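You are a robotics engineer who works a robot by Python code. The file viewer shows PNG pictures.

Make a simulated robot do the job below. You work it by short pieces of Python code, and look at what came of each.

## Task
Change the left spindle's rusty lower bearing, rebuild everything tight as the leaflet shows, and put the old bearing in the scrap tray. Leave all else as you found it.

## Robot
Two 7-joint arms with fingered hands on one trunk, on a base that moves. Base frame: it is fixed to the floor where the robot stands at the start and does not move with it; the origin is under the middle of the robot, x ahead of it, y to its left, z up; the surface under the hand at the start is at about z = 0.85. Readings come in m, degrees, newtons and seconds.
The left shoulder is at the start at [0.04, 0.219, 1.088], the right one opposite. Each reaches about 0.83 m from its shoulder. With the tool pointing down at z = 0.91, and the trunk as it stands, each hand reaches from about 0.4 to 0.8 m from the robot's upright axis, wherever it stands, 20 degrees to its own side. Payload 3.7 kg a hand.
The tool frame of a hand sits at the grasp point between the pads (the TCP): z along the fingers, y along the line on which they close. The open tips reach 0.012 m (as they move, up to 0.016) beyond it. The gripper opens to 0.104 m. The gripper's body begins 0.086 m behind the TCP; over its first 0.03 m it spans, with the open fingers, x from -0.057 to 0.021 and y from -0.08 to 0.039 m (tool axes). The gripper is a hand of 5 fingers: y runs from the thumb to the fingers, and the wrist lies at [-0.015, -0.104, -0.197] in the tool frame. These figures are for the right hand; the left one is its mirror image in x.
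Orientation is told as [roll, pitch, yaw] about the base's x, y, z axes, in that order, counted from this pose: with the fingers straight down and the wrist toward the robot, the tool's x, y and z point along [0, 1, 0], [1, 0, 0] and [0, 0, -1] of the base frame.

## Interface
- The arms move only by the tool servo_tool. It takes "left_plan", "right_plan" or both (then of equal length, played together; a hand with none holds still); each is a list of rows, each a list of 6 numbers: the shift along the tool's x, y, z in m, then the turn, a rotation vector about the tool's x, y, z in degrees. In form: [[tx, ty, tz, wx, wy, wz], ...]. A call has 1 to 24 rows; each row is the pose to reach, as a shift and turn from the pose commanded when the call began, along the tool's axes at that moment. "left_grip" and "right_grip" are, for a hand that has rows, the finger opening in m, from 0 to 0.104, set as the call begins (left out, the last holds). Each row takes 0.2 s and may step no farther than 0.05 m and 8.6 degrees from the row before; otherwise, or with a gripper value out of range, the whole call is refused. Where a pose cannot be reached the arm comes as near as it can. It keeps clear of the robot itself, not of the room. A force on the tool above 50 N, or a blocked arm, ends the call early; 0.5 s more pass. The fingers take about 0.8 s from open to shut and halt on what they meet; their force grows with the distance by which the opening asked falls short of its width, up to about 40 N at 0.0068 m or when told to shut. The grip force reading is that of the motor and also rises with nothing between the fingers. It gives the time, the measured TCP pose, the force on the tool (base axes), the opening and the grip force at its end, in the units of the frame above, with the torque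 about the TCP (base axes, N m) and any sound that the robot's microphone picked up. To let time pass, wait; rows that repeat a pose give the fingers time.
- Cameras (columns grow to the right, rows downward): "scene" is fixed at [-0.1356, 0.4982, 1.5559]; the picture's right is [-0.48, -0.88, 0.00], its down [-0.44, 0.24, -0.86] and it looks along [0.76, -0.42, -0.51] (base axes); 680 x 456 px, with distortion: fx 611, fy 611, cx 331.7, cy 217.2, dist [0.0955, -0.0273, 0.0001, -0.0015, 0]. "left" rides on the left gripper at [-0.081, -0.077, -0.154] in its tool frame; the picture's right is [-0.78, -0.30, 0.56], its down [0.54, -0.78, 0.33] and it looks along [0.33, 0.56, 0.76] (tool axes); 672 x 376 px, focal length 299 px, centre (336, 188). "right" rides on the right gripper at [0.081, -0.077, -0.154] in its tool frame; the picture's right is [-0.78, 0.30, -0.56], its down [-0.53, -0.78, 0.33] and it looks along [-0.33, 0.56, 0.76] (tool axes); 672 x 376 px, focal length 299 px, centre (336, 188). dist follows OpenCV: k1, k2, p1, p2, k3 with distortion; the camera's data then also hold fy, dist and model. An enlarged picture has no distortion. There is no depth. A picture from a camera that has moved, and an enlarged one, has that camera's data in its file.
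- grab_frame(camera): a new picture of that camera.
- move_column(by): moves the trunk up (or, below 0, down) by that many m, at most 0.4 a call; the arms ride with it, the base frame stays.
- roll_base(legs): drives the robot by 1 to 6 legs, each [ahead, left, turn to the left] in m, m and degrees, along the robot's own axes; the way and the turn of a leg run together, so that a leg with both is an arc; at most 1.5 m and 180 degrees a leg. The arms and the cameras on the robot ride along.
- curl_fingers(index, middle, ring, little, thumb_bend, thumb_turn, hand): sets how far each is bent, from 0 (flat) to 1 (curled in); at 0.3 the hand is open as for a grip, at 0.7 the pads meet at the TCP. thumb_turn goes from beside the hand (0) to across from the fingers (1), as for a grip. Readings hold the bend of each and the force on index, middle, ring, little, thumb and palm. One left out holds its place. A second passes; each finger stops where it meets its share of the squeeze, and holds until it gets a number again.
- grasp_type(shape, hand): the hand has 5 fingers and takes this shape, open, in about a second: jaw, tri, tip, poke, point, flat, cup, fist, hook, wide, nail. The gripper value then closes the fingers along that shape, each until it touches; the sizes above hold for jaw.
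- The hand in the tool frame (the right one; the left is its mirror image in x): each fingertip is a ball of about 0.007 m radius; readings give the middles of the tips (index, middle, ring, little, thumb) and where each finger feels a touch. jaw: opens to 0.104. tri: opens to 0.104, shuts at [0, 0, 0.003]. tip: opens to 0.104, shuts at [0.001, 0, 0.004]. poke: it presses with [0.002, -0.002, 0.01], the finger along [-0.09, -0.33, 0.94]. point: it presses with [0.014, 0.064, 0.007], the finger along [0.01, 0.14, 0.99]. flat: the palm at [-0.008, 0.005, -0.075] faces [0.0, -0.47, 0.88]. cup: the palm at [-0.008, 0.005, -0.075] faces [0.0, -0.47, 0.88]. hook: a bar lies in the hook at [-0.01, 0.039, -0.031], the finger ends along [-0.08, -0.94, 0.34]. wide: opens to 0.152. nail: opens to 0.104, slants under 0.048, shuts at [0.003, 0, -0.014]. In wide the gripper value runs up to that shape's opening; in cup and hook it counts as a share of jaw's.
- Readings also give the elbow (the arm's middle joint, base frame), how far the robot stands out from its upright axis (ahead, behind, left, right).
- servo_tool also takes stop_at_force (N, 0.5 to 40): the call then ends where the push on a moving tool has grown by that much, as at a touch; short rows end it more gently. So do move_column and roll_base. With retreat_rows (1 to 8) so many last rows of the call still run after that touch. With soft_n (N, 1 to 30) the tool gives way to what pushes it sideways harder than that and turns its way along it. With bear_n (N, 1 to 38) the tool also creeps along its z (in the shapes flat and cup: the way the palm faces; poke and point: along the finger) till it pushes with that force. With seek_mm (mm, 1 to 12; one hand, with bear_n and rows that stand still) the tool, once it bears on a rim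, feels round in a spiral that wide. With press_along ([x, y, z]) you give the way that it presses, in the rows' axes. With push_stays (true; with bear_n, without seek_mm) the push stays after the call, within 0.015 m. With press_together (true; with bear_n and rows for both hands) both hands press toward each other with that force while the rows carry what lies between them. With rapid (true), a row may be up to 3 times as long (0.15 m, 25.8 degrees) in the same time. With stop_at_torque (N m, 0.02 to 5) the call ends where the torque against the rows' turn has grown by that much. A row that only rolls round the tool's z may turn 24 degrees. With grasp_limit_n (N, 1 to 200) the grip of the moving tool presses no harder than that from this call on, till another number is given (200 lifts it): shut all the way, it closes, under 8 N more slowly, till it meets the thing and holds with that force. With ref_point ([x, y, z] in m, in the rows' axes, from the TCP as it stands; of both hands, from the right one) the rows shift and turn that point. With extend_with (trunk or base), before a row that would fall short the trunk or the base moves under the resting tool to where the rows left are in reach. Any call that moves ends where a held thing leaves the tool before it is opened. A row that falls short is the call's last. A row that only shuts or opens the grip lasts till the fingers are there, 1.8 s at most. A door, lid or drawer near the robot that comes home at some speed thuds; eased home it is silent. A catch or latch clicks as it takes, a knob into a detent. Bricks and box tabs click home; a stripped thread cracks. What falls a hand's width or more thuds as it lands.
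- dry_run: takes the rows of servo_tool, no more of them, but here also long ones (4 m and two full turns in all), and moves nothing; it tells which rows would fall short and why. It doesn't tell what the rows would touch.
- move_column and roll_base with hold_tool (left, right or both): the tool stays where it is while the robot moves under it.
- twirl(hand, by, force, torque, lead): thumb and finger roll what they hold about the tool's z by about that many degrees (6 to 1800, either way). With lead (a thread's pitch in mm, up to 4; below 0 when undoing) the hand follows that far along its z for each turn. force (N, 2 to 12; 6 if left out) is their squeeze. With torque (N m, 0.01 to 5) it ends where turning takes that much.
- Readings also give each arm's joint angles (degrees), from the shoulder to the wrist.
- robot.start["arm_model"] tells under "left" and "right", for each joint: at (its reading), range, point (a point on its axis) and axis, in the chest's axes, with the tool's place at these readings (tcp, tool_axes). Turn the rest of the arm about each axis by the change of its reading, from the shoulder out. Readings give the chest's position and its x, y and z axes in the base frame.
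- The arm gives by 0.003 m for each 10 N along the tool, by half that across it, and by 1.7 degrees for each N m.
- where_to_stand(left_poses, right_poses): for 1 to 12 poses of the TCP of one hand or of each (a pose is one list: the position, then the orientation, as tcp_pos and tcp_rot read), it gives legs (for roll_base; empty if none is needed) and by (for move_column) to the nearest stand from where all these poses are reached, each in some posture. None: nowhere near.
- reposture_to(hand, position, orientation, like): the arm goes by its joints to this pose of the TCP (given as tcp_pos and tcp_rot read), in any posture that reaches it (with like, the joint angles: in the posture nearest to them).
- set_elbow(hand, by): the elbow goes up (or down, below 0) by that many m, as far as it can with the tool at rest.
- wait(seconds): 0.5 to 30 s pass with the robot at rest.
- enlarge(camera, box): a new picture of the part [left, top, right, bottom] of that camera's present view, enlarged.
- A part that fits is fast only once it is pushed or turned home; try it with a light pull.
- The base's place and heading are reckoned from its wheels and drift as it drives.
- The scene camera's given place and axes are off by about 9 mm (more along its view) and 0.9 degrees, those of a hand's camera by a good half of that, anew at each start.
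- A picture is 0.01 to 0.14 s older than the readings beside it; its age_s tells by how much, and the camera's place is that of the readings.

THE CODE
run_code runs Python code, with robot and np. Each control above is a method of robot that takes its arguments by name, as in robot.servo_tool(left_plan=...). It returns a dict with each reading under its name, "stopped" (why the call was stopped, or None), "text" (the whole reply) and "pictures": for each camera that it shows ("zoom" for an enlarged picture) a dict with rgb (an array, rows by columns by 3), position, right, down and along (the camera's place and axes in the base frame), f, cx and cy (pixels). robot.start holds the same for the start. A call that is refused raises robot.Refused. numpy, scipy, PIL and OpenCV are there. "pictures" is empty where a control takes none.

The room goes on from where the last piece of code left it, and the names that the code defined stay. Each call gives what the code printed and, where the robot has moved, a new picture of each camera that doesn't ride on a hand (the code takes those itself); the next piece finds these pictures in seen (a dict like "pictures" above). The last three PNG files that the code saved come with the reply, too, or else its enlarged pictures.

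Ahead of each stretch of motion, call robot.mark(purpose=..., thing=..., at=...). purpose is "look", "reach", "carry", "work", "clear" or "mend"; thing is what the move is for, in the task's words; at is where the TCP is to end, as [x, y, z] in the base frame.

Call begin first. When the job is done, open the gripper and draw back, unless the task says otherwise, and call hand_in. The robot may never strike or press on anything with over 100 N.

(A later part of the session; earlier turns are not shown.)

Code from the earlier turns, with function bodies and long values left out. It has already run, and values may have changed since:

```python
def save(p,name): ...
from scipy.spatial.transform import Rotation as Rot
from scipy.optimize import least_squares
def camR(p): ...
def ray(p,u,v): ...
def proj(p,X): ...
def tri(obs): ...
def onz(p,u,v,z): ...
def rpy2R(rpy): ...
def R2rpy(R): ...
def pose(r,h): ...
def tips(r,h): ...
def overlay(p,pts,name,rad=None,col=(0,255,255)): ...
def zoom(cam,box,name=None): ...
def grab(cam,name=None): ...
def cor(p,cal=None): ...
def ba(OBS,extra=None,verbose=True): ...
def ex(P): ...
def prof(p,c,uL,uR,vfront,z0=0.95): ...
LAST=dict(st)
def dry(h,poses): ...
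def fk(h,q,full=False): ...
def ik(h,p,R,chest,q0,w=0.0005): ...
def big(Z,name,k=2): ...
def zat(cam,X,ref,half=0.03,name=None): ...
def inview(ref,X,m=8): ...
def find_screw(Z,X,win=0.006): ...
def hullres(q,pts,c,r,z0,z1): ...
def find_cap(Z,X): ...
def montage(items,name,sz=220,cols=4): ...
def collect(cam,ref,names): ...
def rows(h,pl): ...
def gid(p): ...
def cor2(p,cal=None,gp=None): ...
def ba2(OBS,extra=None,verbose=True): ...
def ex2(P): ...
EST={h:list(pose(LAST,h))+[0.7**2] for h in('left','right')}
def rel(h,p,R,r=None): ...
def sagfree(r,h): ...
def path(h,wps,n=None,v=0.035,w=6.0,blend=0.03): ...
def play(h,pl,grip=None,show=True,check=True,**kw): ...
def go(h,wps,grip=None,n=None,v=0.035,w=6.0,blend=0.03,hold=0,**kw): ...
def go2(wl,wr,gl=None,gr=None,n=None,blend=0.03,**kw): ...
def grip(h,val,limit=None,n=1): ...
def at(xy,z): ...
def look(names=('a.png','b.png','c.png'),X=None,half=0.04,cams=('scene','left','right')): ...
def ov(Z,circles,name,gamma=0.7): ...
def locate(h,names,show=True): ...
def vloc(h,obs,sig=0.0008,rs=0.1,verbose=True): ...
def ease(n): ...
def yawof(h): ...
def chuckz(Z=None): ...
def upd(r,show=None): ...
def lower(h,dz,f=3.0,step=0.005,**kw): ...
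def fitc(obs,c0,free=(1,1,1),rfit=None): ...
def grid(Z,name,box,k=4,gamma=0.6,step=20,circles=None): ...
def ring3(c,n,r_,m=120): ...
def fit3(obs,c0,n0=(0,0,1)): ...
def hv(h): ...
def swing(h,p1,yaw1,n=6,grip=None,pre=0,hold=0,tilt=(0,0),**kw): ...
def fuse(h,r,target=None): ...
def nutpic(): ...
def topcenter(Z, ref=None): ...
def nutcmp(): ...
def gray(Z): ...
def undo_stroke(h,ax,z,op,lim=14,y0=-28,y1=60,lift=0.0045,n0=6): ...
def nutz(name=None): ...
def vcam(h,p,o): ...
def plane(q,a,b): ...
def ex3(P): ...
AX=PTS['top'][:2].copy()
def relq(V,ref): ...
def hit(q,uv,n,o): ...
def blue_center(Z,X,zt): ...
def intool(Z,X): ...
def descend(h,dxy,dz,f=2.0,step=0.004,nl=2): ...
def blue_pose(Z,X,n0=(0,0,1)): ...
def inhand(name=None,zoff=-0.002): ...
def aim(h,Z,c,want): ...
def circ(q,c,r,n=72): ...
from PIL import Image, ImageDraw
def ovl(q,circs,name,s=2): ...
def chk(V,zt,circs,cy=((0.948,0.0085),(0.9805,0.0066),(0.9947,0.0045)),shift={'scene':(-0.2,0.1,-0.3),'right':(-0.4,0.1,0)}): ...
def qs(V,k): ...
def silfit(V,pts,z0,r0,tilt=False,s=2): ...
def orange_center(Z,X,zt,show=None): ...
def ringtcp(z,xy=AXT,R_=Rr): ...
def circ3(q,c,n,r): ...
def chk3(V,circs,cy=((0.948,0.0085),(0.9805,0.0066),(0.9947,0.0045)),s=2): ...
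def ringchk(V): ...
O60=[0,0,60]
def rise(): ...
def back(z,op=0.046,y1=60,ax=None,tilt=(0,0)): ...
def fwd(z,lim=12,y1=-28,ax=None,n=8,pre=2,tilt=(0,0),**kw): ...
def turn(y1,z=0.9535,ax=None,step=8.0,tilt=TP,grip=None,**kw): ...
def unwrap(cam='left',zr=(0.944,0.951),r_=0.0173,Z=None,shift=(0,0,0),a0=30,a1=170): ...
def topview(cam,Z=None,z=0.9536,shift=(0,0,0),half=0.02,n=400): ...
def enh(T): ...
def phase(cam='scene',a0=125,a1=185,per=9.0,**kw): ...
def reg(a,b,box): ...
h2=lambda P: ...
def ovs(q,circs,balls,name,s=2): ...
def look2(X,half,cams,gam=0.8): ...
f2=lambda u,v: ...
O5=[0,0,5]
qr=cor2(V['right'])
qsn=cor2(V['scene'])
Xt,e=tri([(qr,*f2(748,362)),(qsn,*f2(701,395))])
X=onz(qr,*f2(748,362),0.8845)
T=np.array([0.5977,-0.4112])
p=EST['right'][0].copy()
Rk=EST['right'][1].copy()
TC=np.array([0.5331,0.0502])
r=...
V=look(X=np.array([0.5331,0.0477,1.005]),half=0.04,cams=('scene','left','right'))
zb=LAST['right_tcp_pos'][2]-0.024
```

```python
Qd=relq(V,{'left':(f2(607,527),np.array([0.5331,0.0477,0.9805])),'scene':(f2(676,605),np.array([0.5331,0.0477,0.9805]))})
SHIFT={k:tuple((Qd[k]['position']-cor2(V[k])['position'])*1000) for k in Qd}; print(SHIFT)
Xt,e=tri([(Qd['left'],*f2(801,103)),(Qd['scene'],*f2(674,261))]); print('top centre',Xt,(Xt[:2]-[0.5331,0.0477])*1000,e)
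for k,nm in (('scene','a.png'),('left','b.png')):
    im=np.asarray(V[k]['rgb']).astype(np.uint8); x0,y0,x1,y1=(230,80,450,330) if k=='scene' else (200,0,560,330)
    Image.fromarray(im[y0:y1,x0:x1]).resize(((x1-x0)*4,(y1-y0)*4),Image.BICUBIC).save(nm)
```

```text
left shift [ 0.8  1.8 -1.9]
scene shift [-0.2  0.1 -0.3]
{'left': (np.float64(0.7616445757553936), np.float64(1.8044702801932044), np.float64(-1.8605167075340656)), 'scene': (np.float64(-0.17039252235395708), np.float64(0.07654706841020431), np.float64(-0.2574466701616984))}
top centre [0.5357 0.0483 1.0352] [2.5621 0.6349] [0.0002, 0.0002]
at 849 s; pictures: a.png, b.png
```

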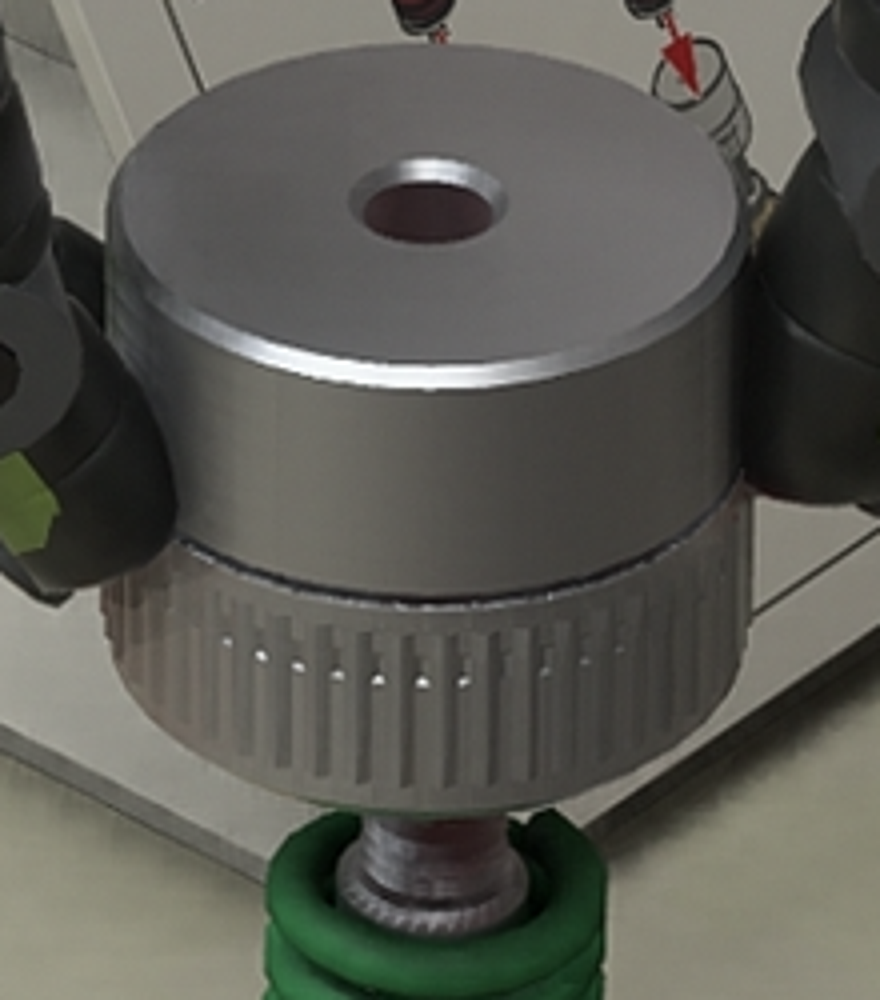

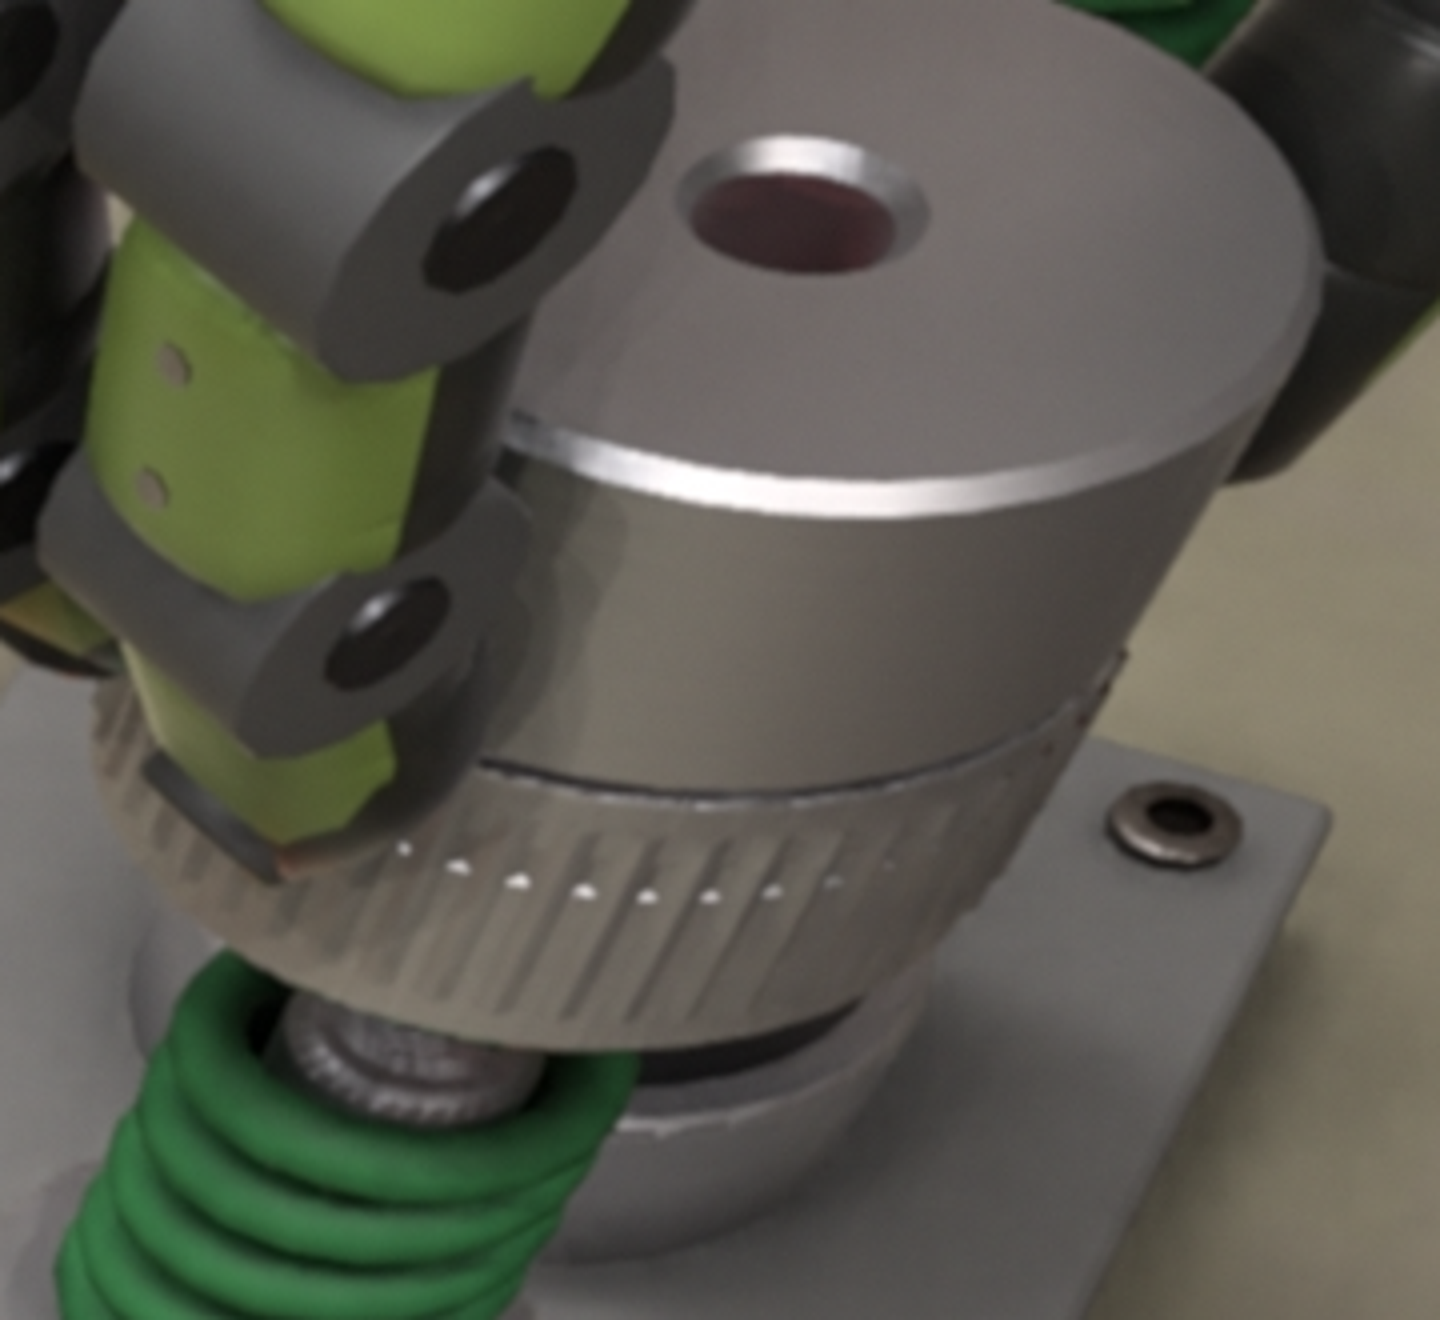

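```python
sc=lambda P:[(230+u/4-.5,80+v/4-.5) for u,v in P]; lf=lambda P:[(200+u/4-.5,v/4-.5) for u,v in P]
rings=[ {'scene':sc([(430,43),(200,90),(660,100),(122,210),(738,215),(430,362),(240,330),(620,335)]),'left':lf([(1060,0),(1200,85),(1290,190),(1305,270),(1250,380),(1100,450),(880,479),(680,462),(530,415)])},
        {'scene':sc([(200,545),(300,582),(430,598),(560,588),(680,535)]),'left':lf([(490,762),(600,786),(720,795),(850,785),(980,745),(1070,700)])},
        {'scene':sc([(430,811),(300,800),(560,798),(180,740),(690,735),(125,685),(735,680)]),'left':lf([(100,785),(150,880),(240,955),(400,1020),(560,1050),(720,1043),(860,1000),(935,945)])}]
def ringfit(Qd,rings,x0):
    RR=[[ray(Qd[k],u,v) for k in rg for u,v in rg[k]] for rg in rings]
    def f(x):
        n=np.array([x[3],x[4],1.]); n/=np.linalg.norm(n); out=[]
        for rays_,r_,h in zip(RR,x[5:8],(0,x[8],x[9])):
            c=x[:3]-h*n
            for o,d in rays_:
                P=o+d*((c-o)@n)/(d@n); out.append((np.linalg.norm(P-c)-r_)*1000)
        return out
    s=least_squares(f,x0,x_scale=[.001]*3+[.02,.02]+[.001]*5,loss='soft_l1',f_scale=0.2); x=s.x; n=np.array([x[3],x[4],1.])
    print('top',np.round((x[:2]-[0.5331,0.0477])*1000,2),round(x[2],4),'bottom',np.round((x[:2]-0.034*n[:2]-[0.5331,0.0477])*1000,2),'tilt',np.round(np.degrees(x[3:5]),2),np.round(x[5:]*1000,1),'res',np.round(np.abs(s.fun).mean(),2)); return x
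x=ringfit(Qd,rings,[0.5357,0.0483,1.035,0,0,0.0202,0.0213,0.021,0.0195,0.0335]); print(EST['right'][0],R2rpy(EST['right'][1]))
```

```text
top [2.56 0.58] 1.0351 bottom [1.37 0.44] tilt [2.01 0.24] [20.5 21.  21.1 17.9 34.5] res 0.15
[0.5331 0.0502 1.025 ] [ 0.  0. 60.]
at 849 s; pictures: none, as the robot has not moved
```

```python
p=EST['right'][0].copy(); Rk=EST['right'][1].copy(); Rn=Rot.from_rotvec(np.radians([0.24,-2.0,0])).as_matrix()@Rk
t=p+[-0.0022,-0.0005,-0.002]
r=play('right',[(p+(t-p)*0.6,Rn),(t,Rn),(t,Rn)])
V=look(X=np.array([0.5331,0.0477,1.005]),half=0.04,cams=('scene','left'))
chk(V,1.0331,[(0,0.0205),(-0.0345,0.0211),(0,0.005)])
```

```text
R t 850.0 [0.5323, 0.0505, 1.0216] [-1.8, -1.1, 60.1] F [-0.2, -0.3, -3.9] T [-0.01, -0.02, -0.01] open 0.0312 ff [6.2, 9.1, 0.0, 0.0, 14.7, 0.0] touch [[0.0085, 0.0186, 0.0045], [-0.0067, 0.0187, 0.004], None, None, [0.0002, -0.0228, 0.0036]]
at 850 s; pictures: scene, a.png, b.png
```

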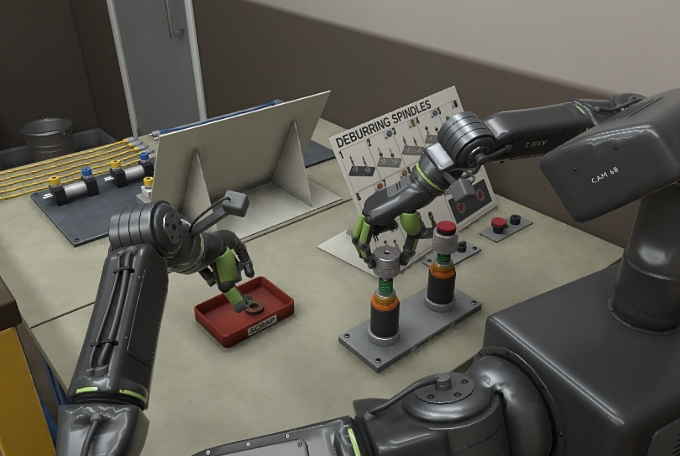

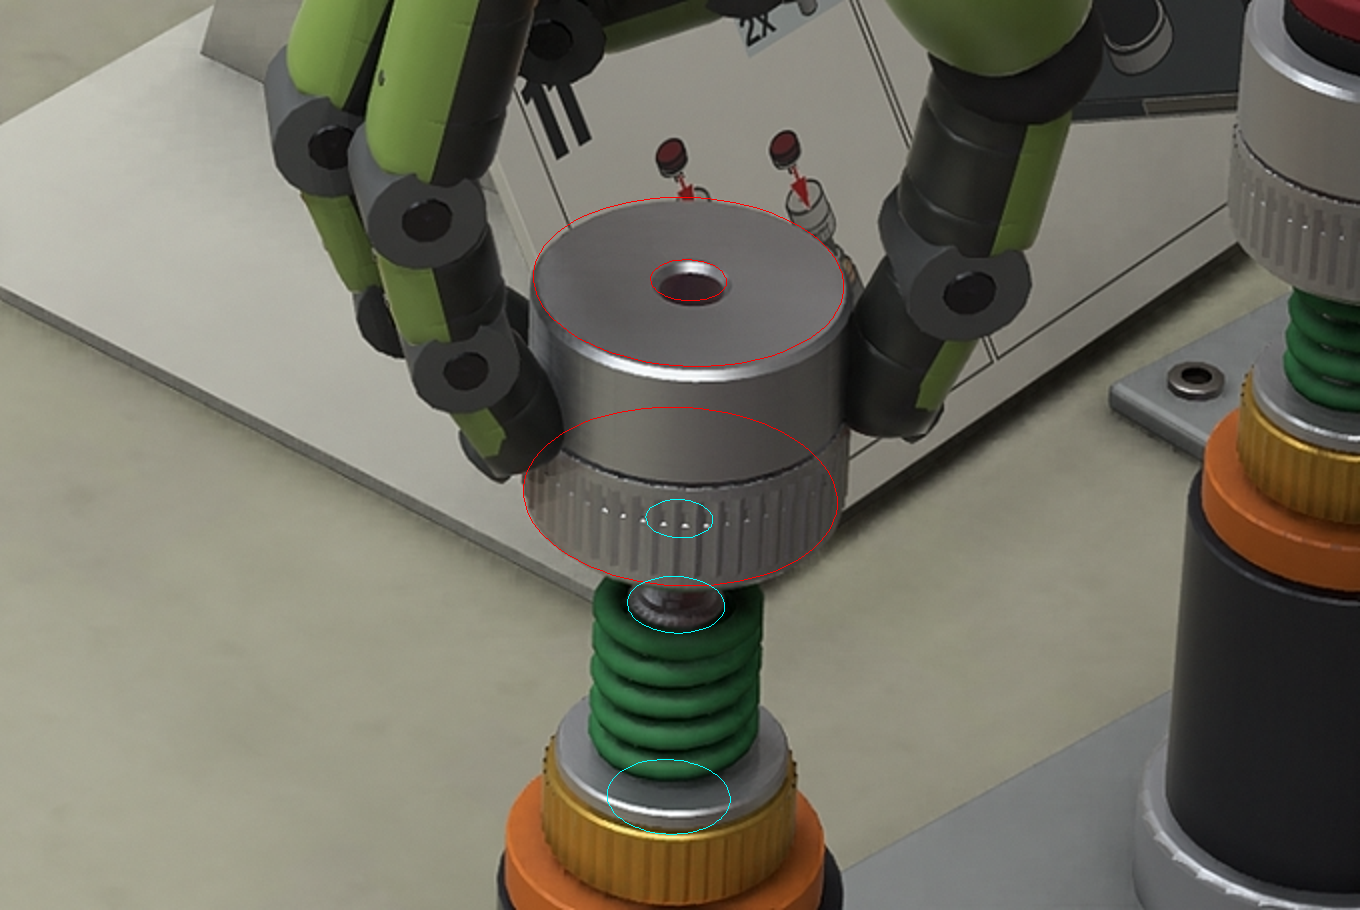

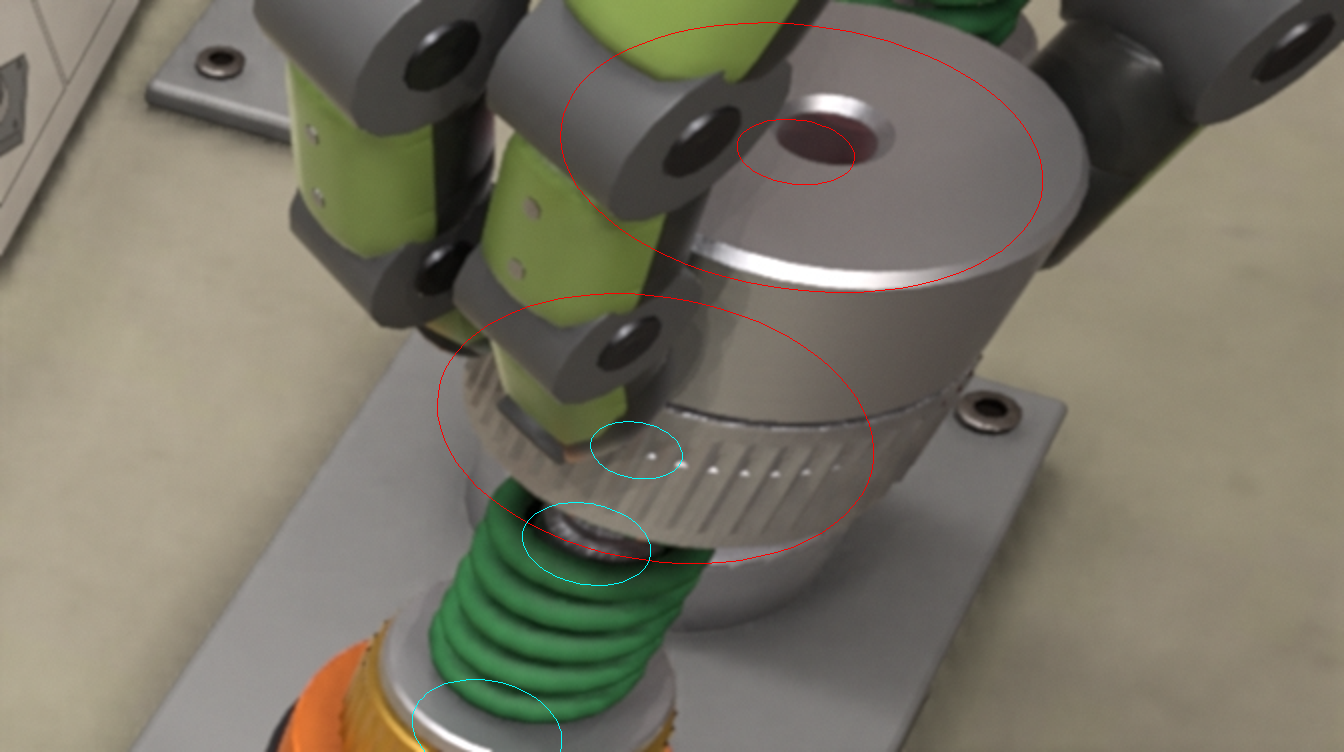

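```python
r=descend('right',np.array([0.0009,-0.0001]),0.014,f=4.5,step=0.002,nl=1)
V=look(X=np.array([0.5331,0.0477,1.005]),half=0.04,cams=('scene','left'))
def chk(V,zt,circs,cy=((0.9805,0.0066),)):
    for k,nm in zip(V,('a.png','b.png','c.png')):
        ovl(qs(V,k),[((0.5331,0.0477,zt+dz),rr,'red') for dz,rr in circs]+[((0.5331,0.0477,z),rr,'cyan') for z,rr in cy],nm)
chk(V,LAST['right_tcp_pos'][2]+0.0113,[(0,0.0205),(-0.0345,0.0211),(0,0.005)],cy=((0.9535,0.0172),)); print(chuckz(),EST['right'][0])
```

```text
R t 852.0 [0.5321, 0.0497, 1.0132] [-1.8, -1.2, 60.1] F [0.8, 1.1, -2.0] T [0.02, -0.01, -0.01] open 0.0309 ff [7.1, 9.9, 0.0, 0.0, 14.7, 0.0] touch [[0.008, 0.0181, 0.0047], [-0.0077, 0.0187, 0.0053], None, None, [-0.001, -0.0206, 0.0036]]
STOPPED: stopped in row 7 (right hand): the force on the tool changed by as much as was asked; the commanded pose now lies on the row's line, as far along as t
(np.float64(6.1), 0.96) [0.5318 0.0496 1.0138]
at 852 s; pictures: scene, a.png, b.png
```

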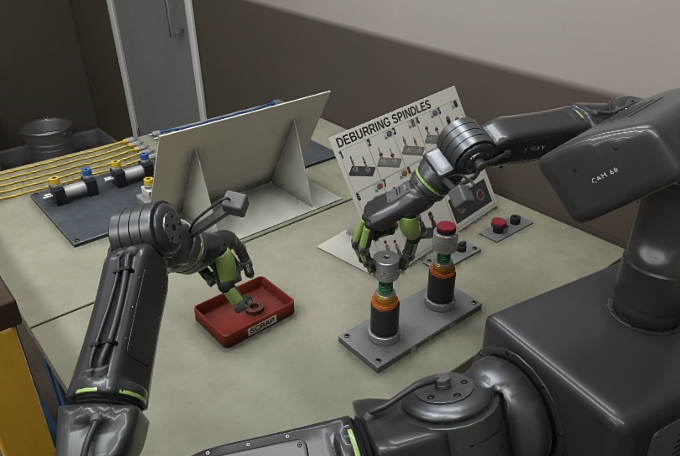

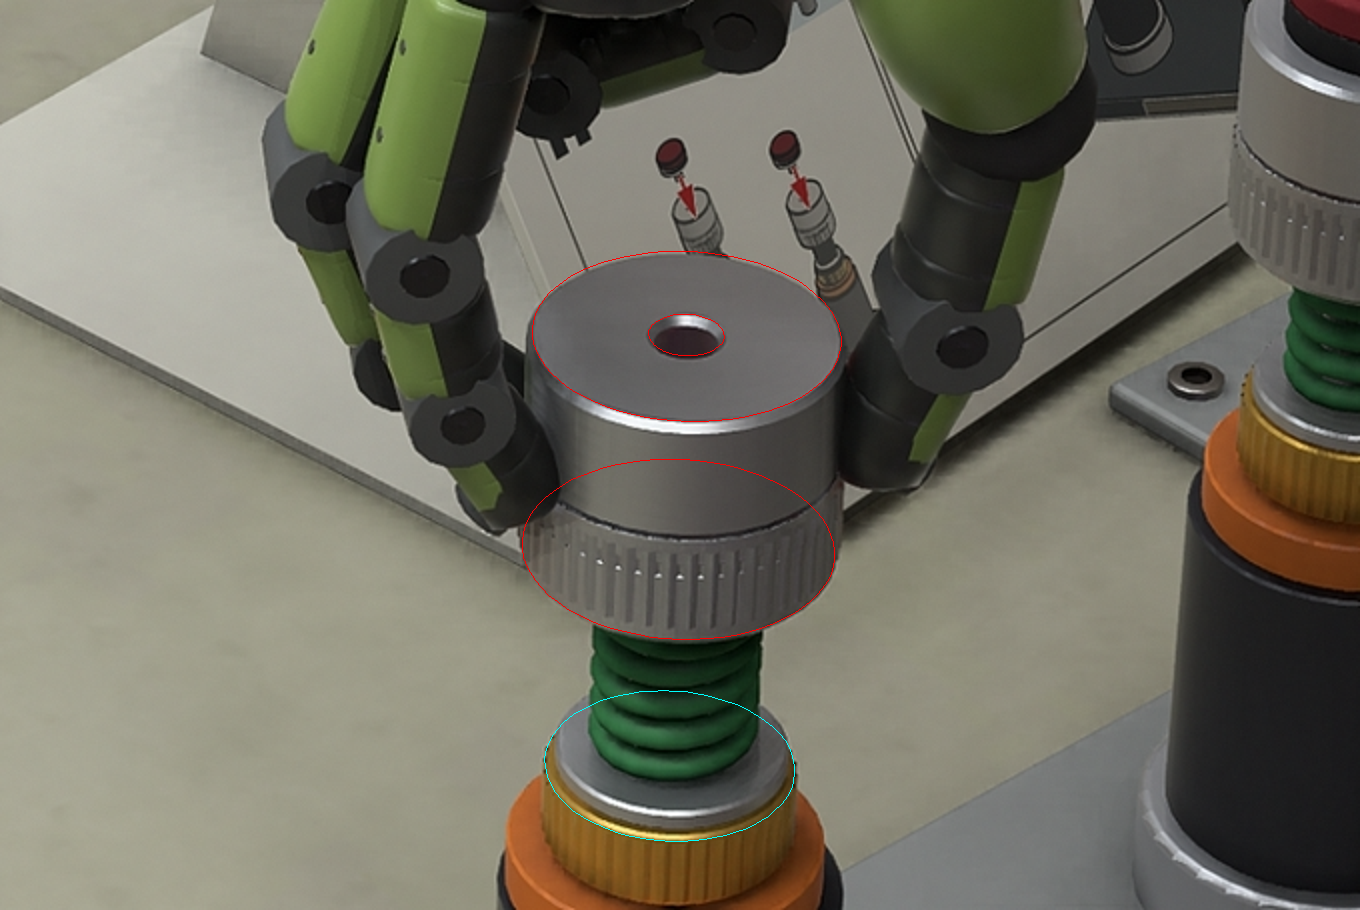

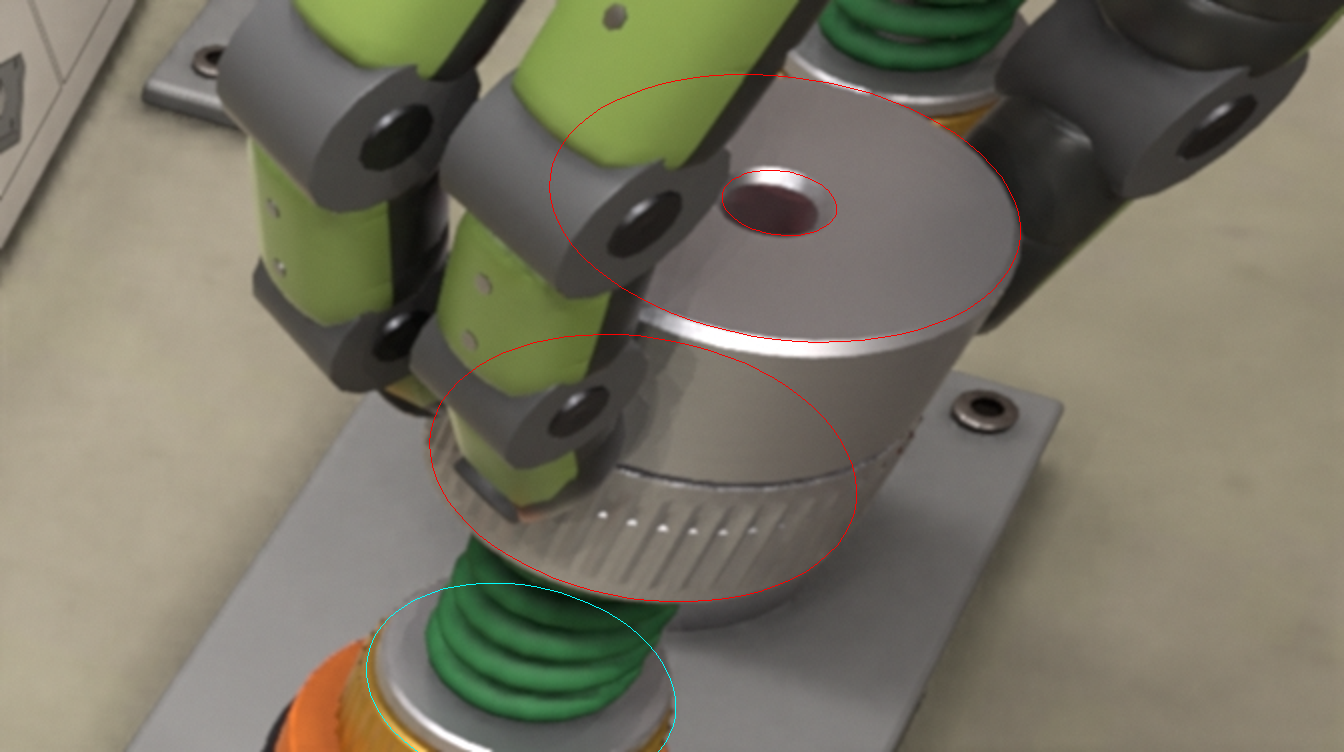

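```python
robot.mark(purpose='work',thing='screw the silver chuck down',at=[0.5328,0.0492,1.007])
p=EST['right'][0].copy(); Rk=EST['right'][1].copy(); piv=p+Rk@np.array([-0.0003,-0.001,0]); print(piv)
pl=[]
for i in range(1,12):
    s=i/11; Rz=Rot.from_euler('z',-86*s,degrees=True).as_matrix()
    pl.append((piv+np.array([0.0006,0.0003,0])*s+Rz@(p-piv)-[0,0,0.0012*min(1,3*s)+0.0004*s],Rz@Rk))
r=play('right',pl)
AXC=np.array([0.5328,0.0493])
r=back(1.0125,op=0.054,ax=AXC); print(chuckz())
V=look(X=np.array([0.5331,0.0477,1.005]),half=0.04,cams=('scene','left'))
```

```text
[0.5316 0.0486 1.0138]
R t 854.6 [0.5327, 0.0488, 1.0129] [-1.6, -1.1, -26.1] F [0.6, 1.4, -1.1] T [0.09, 0.06, 0.04] open 0.0316 ff [6.6, 7.4, 0.0, 0.1, 15.6, 0.0] touch [[0.0076, 0.0179, 0.004], [-0.0095, 0.019, 0.0041], None, None, [0.0002, -0.022, 0.0031]]
(np.float64(5.72), 0.97)
at 857 s; pictures: scene, a.png, b.png
```

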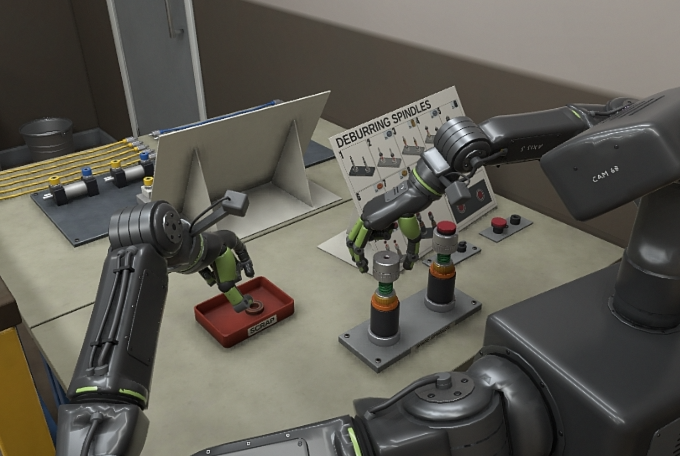

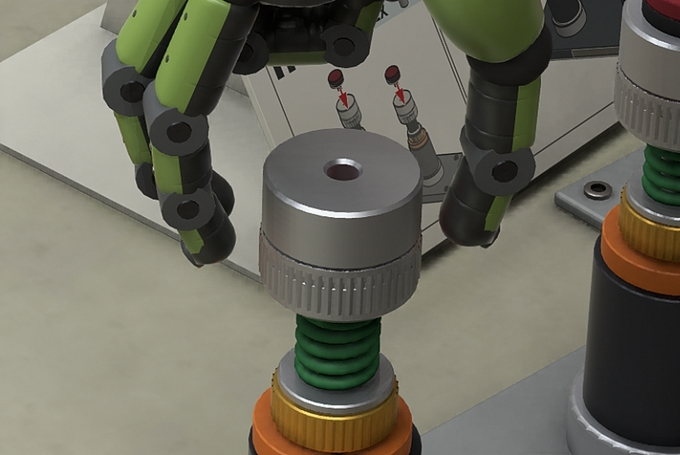

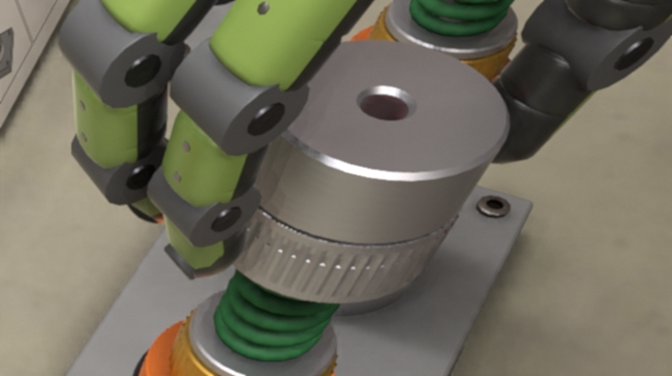

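```python
h_=5.72
for i in range(8):
    r=fwd(1.007+h_/1000-0.0006,ax=AXC,pre=1)
    if abs(r['right_torque'][2])>0.2 or r.get('stopped'): print('torque'); break
    back(1.007+(h_-0.37)/1000,op=0.054,ax=AXC); h_,m_=chuckz(); print('rise',h_,m_)
V=look(X=np.array([0.5331,0.0477,1.0]),half=0.04,cams=('scene','left'))
```

```text
t 860.4 [0.5337, 0.0479, 1.0107] [0.0, -0.3, -28.0] F [-0.3, -2.9, -0.3] T [-0.01, 0.01, 0.06] open 0.0343 touch ([0.0073, 0.0189, 0.0028], [-0.0073, 0.0188, 0.0037], [-0.0006, -0.0214, 0.0034])
rise 5.37 0.96
t 866.3 [0.533, 0.0491, 1.0115] [-0.1, -0.3, -28.4] F [1.7, -1.6, -0.1] T [-0.02, -0.02, 0.06] open 0.0319 touch ([0.0068, 0.0191, 0.004], [-0.0067, 0.0192, 0.005], [0.0005, -0.0206, 0.0043])
rise 5.0 0.94
t 872.2 [0.5328, 0.0491, 1.0106] [-0.1, 0.0, -27.9] F [1.5, -1.3, 0.4] T [0.02, -0.05, 0.02] open 0.0333 touch ([0.0074, 0.0203, 0.0043], [-0.006, 0.0189, 0.004], [0.0006, -0.022, 0.0032])
rise 4.55 0.95
t 877.7 [0.5339, 0.0491, 1.0113] [-0.1, 0.1, -27.8] F [1.3, -0.5, -0.2] T [-0.02, -0.02, 0.02] open 0.0336 touch ([0.0079, 0.0197, 0.0039], [-0.0079, 0.0192, 0.0041], [0.0, -0.0213, 0.0031])
rise 4.24 0.95
t 883.4 [0.5337, 0.0488, 1.0105] [0.1, -0.2, -28.2] F [-0.5, -2.7, 2.2] T [0.02, 0.03, 0.08] open 0.0335 touch ([0.0083, 0.0195, 0.0038], [-0.0067, 0.0186, 0.0045], [0.0011, -0.022, 0.0034])
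rise 3.88 0.96
t 889.2 [0.5333, 0.0489, 1.0097] [-0.1, 0.1, -28.3] F [2.3, 0.5, 0.0] T [-0.07, -0.08, 0.05] open 0.0335 touch ([0.0079, 0.0192, 0.0051], [-0.0083, 0.0189, 0.0052], [0.0001, -0.0221, 0.0025])
rise 3.52 0.96
t 894.5 [0.5332, 0.0493, 1.0081] [-0.1, 0.0, -28.0] F [1.5, 0.2, -0.2] T [-0.04, -0.05, 0.04] open 0.0355 touch ([0.0072, 0.0197, 0.0039], [-0.0083, 0.0193, 0.0037], [0.0001, -0.021, 0.003])
rise 3.15 0.96
t 900.3 [0.5326, 0.0498, 1.0098] [0.0, 0.2, -28.1] F [-1.2, 1.1, 0.5] T [-0.02, -0.04, 0.01] open 0.0348 touch ([0.0086, 0.0185, 0.0031], [-0.0084, 0.0194, 0.004], [-0.0006, -0.0203, 0.0021])
rise 2.79 0.95
at 903 s; pictures: scene, a.png, b.png
```

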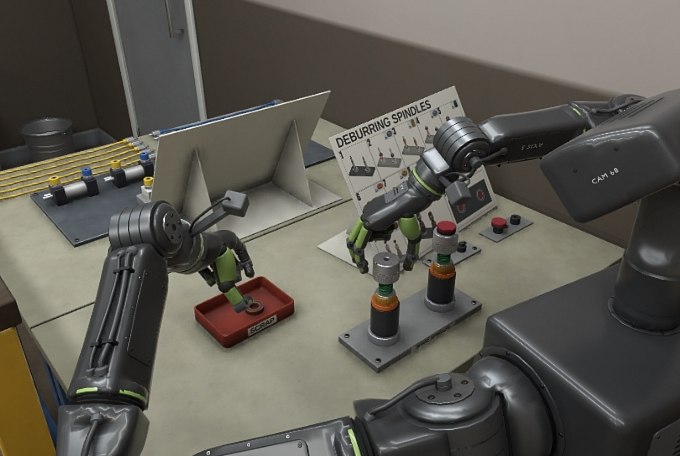

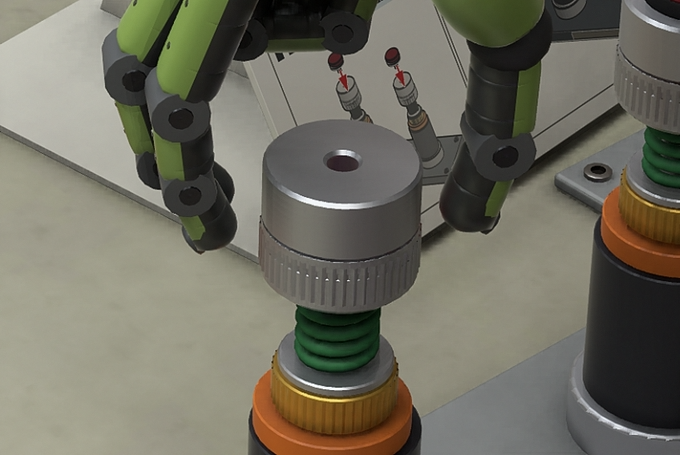

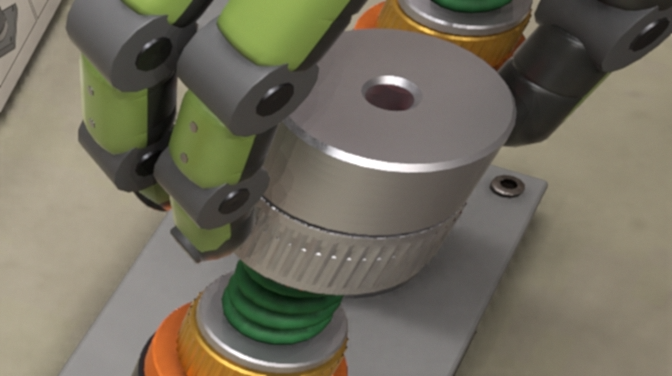

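```python
AXC=np.array([0.5330,0.0491])
for i in range(7):
    r=fwd(1.007+h_/1000-0.0005,ax=AXC,pre=1)
    if abs(r['right_torque'][2])>0.2 or r.get('stopped'): print('torque'); break
    back(1.007+(h_-0.37)/1000,op=0.054,ax=AXC); h_,m_=chuckz(); print('rise',h_,m_)
    if h_<0.45: break
V=look(X=np.array([0.5331,0.0477,1.0]),half=0.04,cams=('scene','left'))
```

```text
t 906.0 [0.5322, 0.0483, 1.0097] [0.1, -0.2, -28.2] F [1.3, -1.5, 1.8] T [0.02, -0.02, 0.04] open 0.0342 touch ([0.0069, 0.0189, 0.0041], [-0.008, 0.0194, 0.0041], [0.0008, -0.0211, 0.0026])
rise 2.48 0.94
t 911.5 [0.534, 0.0488, 1.0088] [0.0, 0.0, -28.0] F [-0.3, -1.5, 0.5] T [0.01, 0.0, 0.07] open 0.0348 touch ([0.0069, 0.0194, 0.0042], [-0.0067, 0.0204, 0.004], [-0.0012, -0.0209, 0.0029])
rise 2.06 0.94
t 917.2 [0.5335, 0.0486, 1.0084] [-0.1, 0.1, -28.2] F [-0.8, -0.1, 0.0] T [0.03, 0.0, 0.04] open 0.0346 touch ([0.007, 0.0198, 0.004], [-0.0061, 0.0204, 0.0036], [-0.0002, -0.021, 0.0033])
rise 1.68 0.95
t 922.6 [0.5334, 0.0496, 1.008] [-0.1, 0.1, -28.0] F [1.3, 1.7, 0.1] T [0.02, -0.03, 0.06] open 0.0352 touch ([0.0064, 0.0201, 0.0038], [-0.0074, 0.0198, 0.005], [0.0, -0.0209, 0.0034])
rise 1.32 0.96
t 928.8 [0.5325, 0.048, 1.0074] [-0.1, 0.1, -28.0] F [2.8, 0.2, 0.3] T [-0.05, -0.05, 0.03] open 0.0335 touch ([0.0084, 0.0197, 0.0042], [-0.0068, 0.0189, 0.0047], [-0.0003, -0.0207, 0.0034])
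rise 0.96 0.96
t 934.1 [0.5329, 0.0485, 1.0073] [0.0, 0.1, -27.9] F [0.4, 0.1, -0.8] T [-0.02, 0.03, 0.06] open 0.034 touch ([0.009, 0.0189, 0.0038], [-0.0057, 0.0191, 0.004], [-0.0001, -0.0212, 0.0032])
rise 0.6 0.96
t 939.7 [0.5326, 0.0491, 1.0068] [-0.3, -0.1, -28.0] F [2.8, 0.3, 1.2] T [-0.03, -0.02, 0.02] open 0.0354 touch ([0.0076, 0.0194, 0.0043], [-0.0067, 0.0188, 0.0045], [0.0018, -0.0207, 0.0031])
rise 0.28 0.96
at 942 s; pictures: scene, a.png, b.png
```

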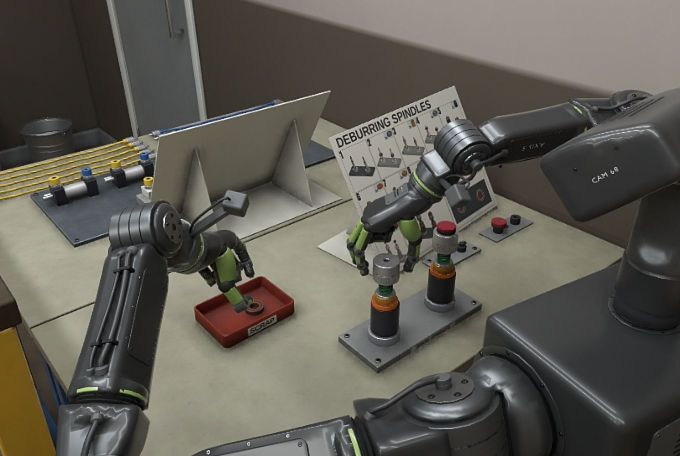

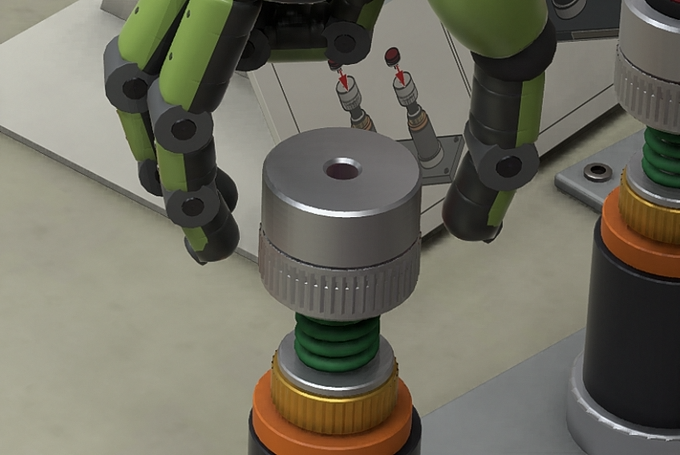

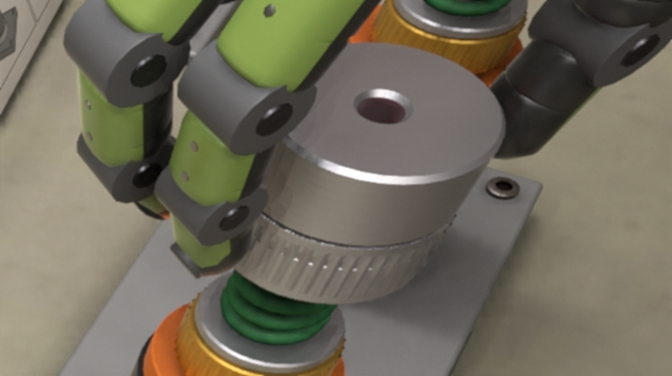

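```python
robot.mark(purpose='work',thing='tighten the silver chuck',at=[0.533,0.0491,1.007])
r=grip('right',0.0,limit=26,n=5)
def cph(): return phase('scene',110,170,per=7.5,zr=(0.987,0.995),r_=0.0215,Z=zat('scene',at(AX,0.995),grab('scene'),0.03))
print(cph())
Tp=0
for y in (36,28,20,13,6,0,-5,-10,-15,-20,-24,-28):
    r=turn(y,z=1.007,ax=AXC,tilt=(0,0),step=12); T_=r['right_torque'][2]; print('   y',y,'ph',cph(),'thumb',r['right_fingertips'][4],r.get('sound'))
    if T_>0.35 or r.get('stopped'): break
V=look(X=np.array([0.5331,0.0477,1.0]),half=0.04,cams=('scene','left'))
```

```text
R t 944.2 [0.5333, 0.0498, 1.0077] [-0.2, 0.0, 59.8] F [0.39, 0.57, 0.38] T [0.05, 0.0, 0.04] open 0.0337 ff [10.1, 7.9, 0.0, 0.1, 16.2, 0.0] touch [[0.0085, 0.0191, 0.0035], [-0.0065, 0.0189, 0.0036], None, None, [0.0013, -0.0212, 0.0033]]
  tips [0.009, 0.023, 0.0037] [0.0001, -0.0264, 0.0029]
(3.0, 6.3)
R t 945.1 [0.5332, 0.0487, 1.0063] [0.2, -0.1, 36.0] F [1.8, 1.7, 1.4] T [0.06, -0.03, 0.08] open 0.0322 ff [14.2, 11.7, 0.0, 0.0, 22.4, 0.0] touch [[0.0077, 0.0201, 0.0039], [-0.0079, 0.0187, 0.0038], None, None, [-0.0004, -0.0204, 0.0027]]
   y 36 ph (1.85, 6.3) thumb [-0.0009, -0.0253, 0.0026] None
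R t 946.0 [0.5332, 0.0489, 1.0063] [0.2, 0.0, 28.2] F [1.3, -0.8, 0.7] T [0.04, -0.03, 0.04] open 0.0313 ff [12.5, 10.0, 0.0, 0.0, 21.9, 0.0] touch [[0.0072, 0.0184, 0.0045], [-0.008, 0.019, 0.0036], None, None, [0.0006, -0.0212, 0.0034]]
   y 28 ph (0.86, 6.8) thumb [0.0, -0.0262, 0.0039] None
R t 946.6 [0.5332, 0.0491, 1.0062] [0.2, -0.1, 20.1] F [1.5, -0.9, 0.6] T [0.01, -0.06, 0.02] open 0.0321 ff [13.0, 11.0, 0.0, 0.1, 21.6, 0.0] touch [[0.0072, 0.0185, 0.0042], [-0.0083, 0.0198, 0.0041], None, None, [-0.0004, -0.021, 0.0025]]
   y 20 ph (1.09, 6.8) thumb [-0.0017, -0.0266, 0.0025] None
R t 947.2 [0.5332, 0.0492, 1.0062] [0.3, -0.1, 12.8] F [1.6, -0.7, 0.6] T [0.04, -0.07, 0.07] open 0.0316 ff [13.0, 11.9, 0.0, 0.0, 22.7, 0.1] touch [[0.0079, 0.0192, 0.0039], [-0.0083, 0.019, 0.0039], None, None, [-0.0002, -0.0208, 0.0031]]
   y 13 ph (2.66, 6.6) thumb [-0.0015, -0.0265, 0.0036] None
R t 947.8 [0.5331, 0.049, 1.0063] [0.0, 0.1, 5.9] F [2.5, 0.0, 0.6] T [0.05, -0.07, 0.08] open 0.0316 ff [13.9, 11.8, 0.0, 0.0, 22.2, 0.0] touch [[0.0081, 0.0194, 0.0044], [-0.0077, 0.0187, 0.0041], None, None, [-0.0003, -0.0208, 0.003]]
   y 6 ph (3.27, 6.8) thumb [-0.0002, -0.0261, 0.0035] None
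R t 948.4 [0.5331, 0.049, 1.0062] [0.0, 0.1, 0.0] F [1.3, -2.0, 0.6] T [0.0, -0.06, 0.07] open 0.0315 ff [14.0, 11.9, 0.1, 0.0, 23.0, 0.0] touch [[0.0085, 0.0184, 0.0034], [-0.008, 0.0189, 0.0039], None, None, [-0.0001, -0.0208, 0.0031]]
   y 0 ph (4.74, 6.7) thumb [-0.0002, -0.0261, 0.0035] None
R t 949.1 [0.5331, 0.0488, 1.0062] [-0.1, 0.1, -5.0] F [1.5, -3.0, -0.3] T [0.0, -0.06, 0.1] open 0.0316 ff [14.6, 11.8, 0.1, 0.1, 23.8, 0.0] touch [[0.0077, 0.0189, 0.0043], [-0.0084, 0.0182, 0.0041], None, None, [0.0007, -0.0211, 0.0027]]
   y -5 ph (6.83, 6.7) thumb [-0.0002, -0.0261, 0.0035] None
R t 949.6 [0.5328, 0.0485, 1.0062] [-0.3, 0.0, -10.0] F [2.3, -2.9, 0.5] T [-0.01, -0.06, 0.15] open 0.0312 ff [15.6, 11.6, 0.0, 0.0, 24.5, 0.0] touch [[0.0071, 0.0201, 0.0041], [-0.0081, 0.0193, 0.0041], None, None, [0.0006, -0.0208, 0.0029]]
   y -10 ph (0.62, 6.8) thumb [-0.0003, -0.0246, 0.003] None
R t 950.1 [0.5328, 0.0486, 1.0062] [-0.3, -0.2, -15.0] F [1.4, -3.5, 0.9] T [-0.03, -0.05, 0.14] open 0.0308 ff [15.7, 11.8, 0.1, 0.0, 24.5, 0.0] touch [[0.0075, 0.0202, 0.0033], [-0.0085, 0.0188, 0.004], None, None, [0.0006, -0.0211, 0.0032]]
   y -15 ph (3.58, 6.2) thumb [-0.0003, -0.0246, 0.003] None
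R t 950.6 [0.5329, 0.0486, 1.0061] [-0.4, 0.0, -19.8] F [-0.7, -1.0, -0.2] T [-0.05, -0.02, 0.14] open 0.0311 ff [14.9, 11.1, 0.1, 0.0, 25.2, 0.0] touch [[0.0079, 0.0207, 0.0042], [-0.0083, 0.0188, 0.004], None, None, [0.0006, -0.0206, 0.0028]]
   y -20 ph (6.3, 5.4) thumb [0.0006, -0.0265, 0.0043] None
R t 951.0 [0.5328, 0.0487, 1.0062] [-0.3, 0.0, -23.7] F [-0.1, -3.3, -0.3] T [-0.02, -0.06, 0.17] open 0.031 ff [15.0, 11.7, 0.1, 0.0, 24.9, 0.0] touch [[0.0076, 0.0205, 0.004], [-0.0082, 0.0187, 0.0046], None, None, [0.0004, -0.0214, 0.0032]]
   y -24 ph (3.37, 5.1) thumb [0.0006, -0.0265, 0.0043] None
R t 951.6 [0.5328, 0.0489, 1.0062] [0.1, -0.1, -28.0] F [0.8, -2.9, -0.4] T [-0.01, -0.01, 0.17] open 0.031 ff [14.7, 12.0, 0.0, 0.0, 24.9, 0.0] touch [[0.0076, 0.0183, 0.004], [-0.0082, 0.0193, 0.0042], None, None, [-0.0001, -0.0211, 0.0033]]
   y -28 ph (6.76, 4.4) thumb [-0.0013, -0.0252, 0.0026] None
at 952 s; pictures: scene, a.png, b.png
```

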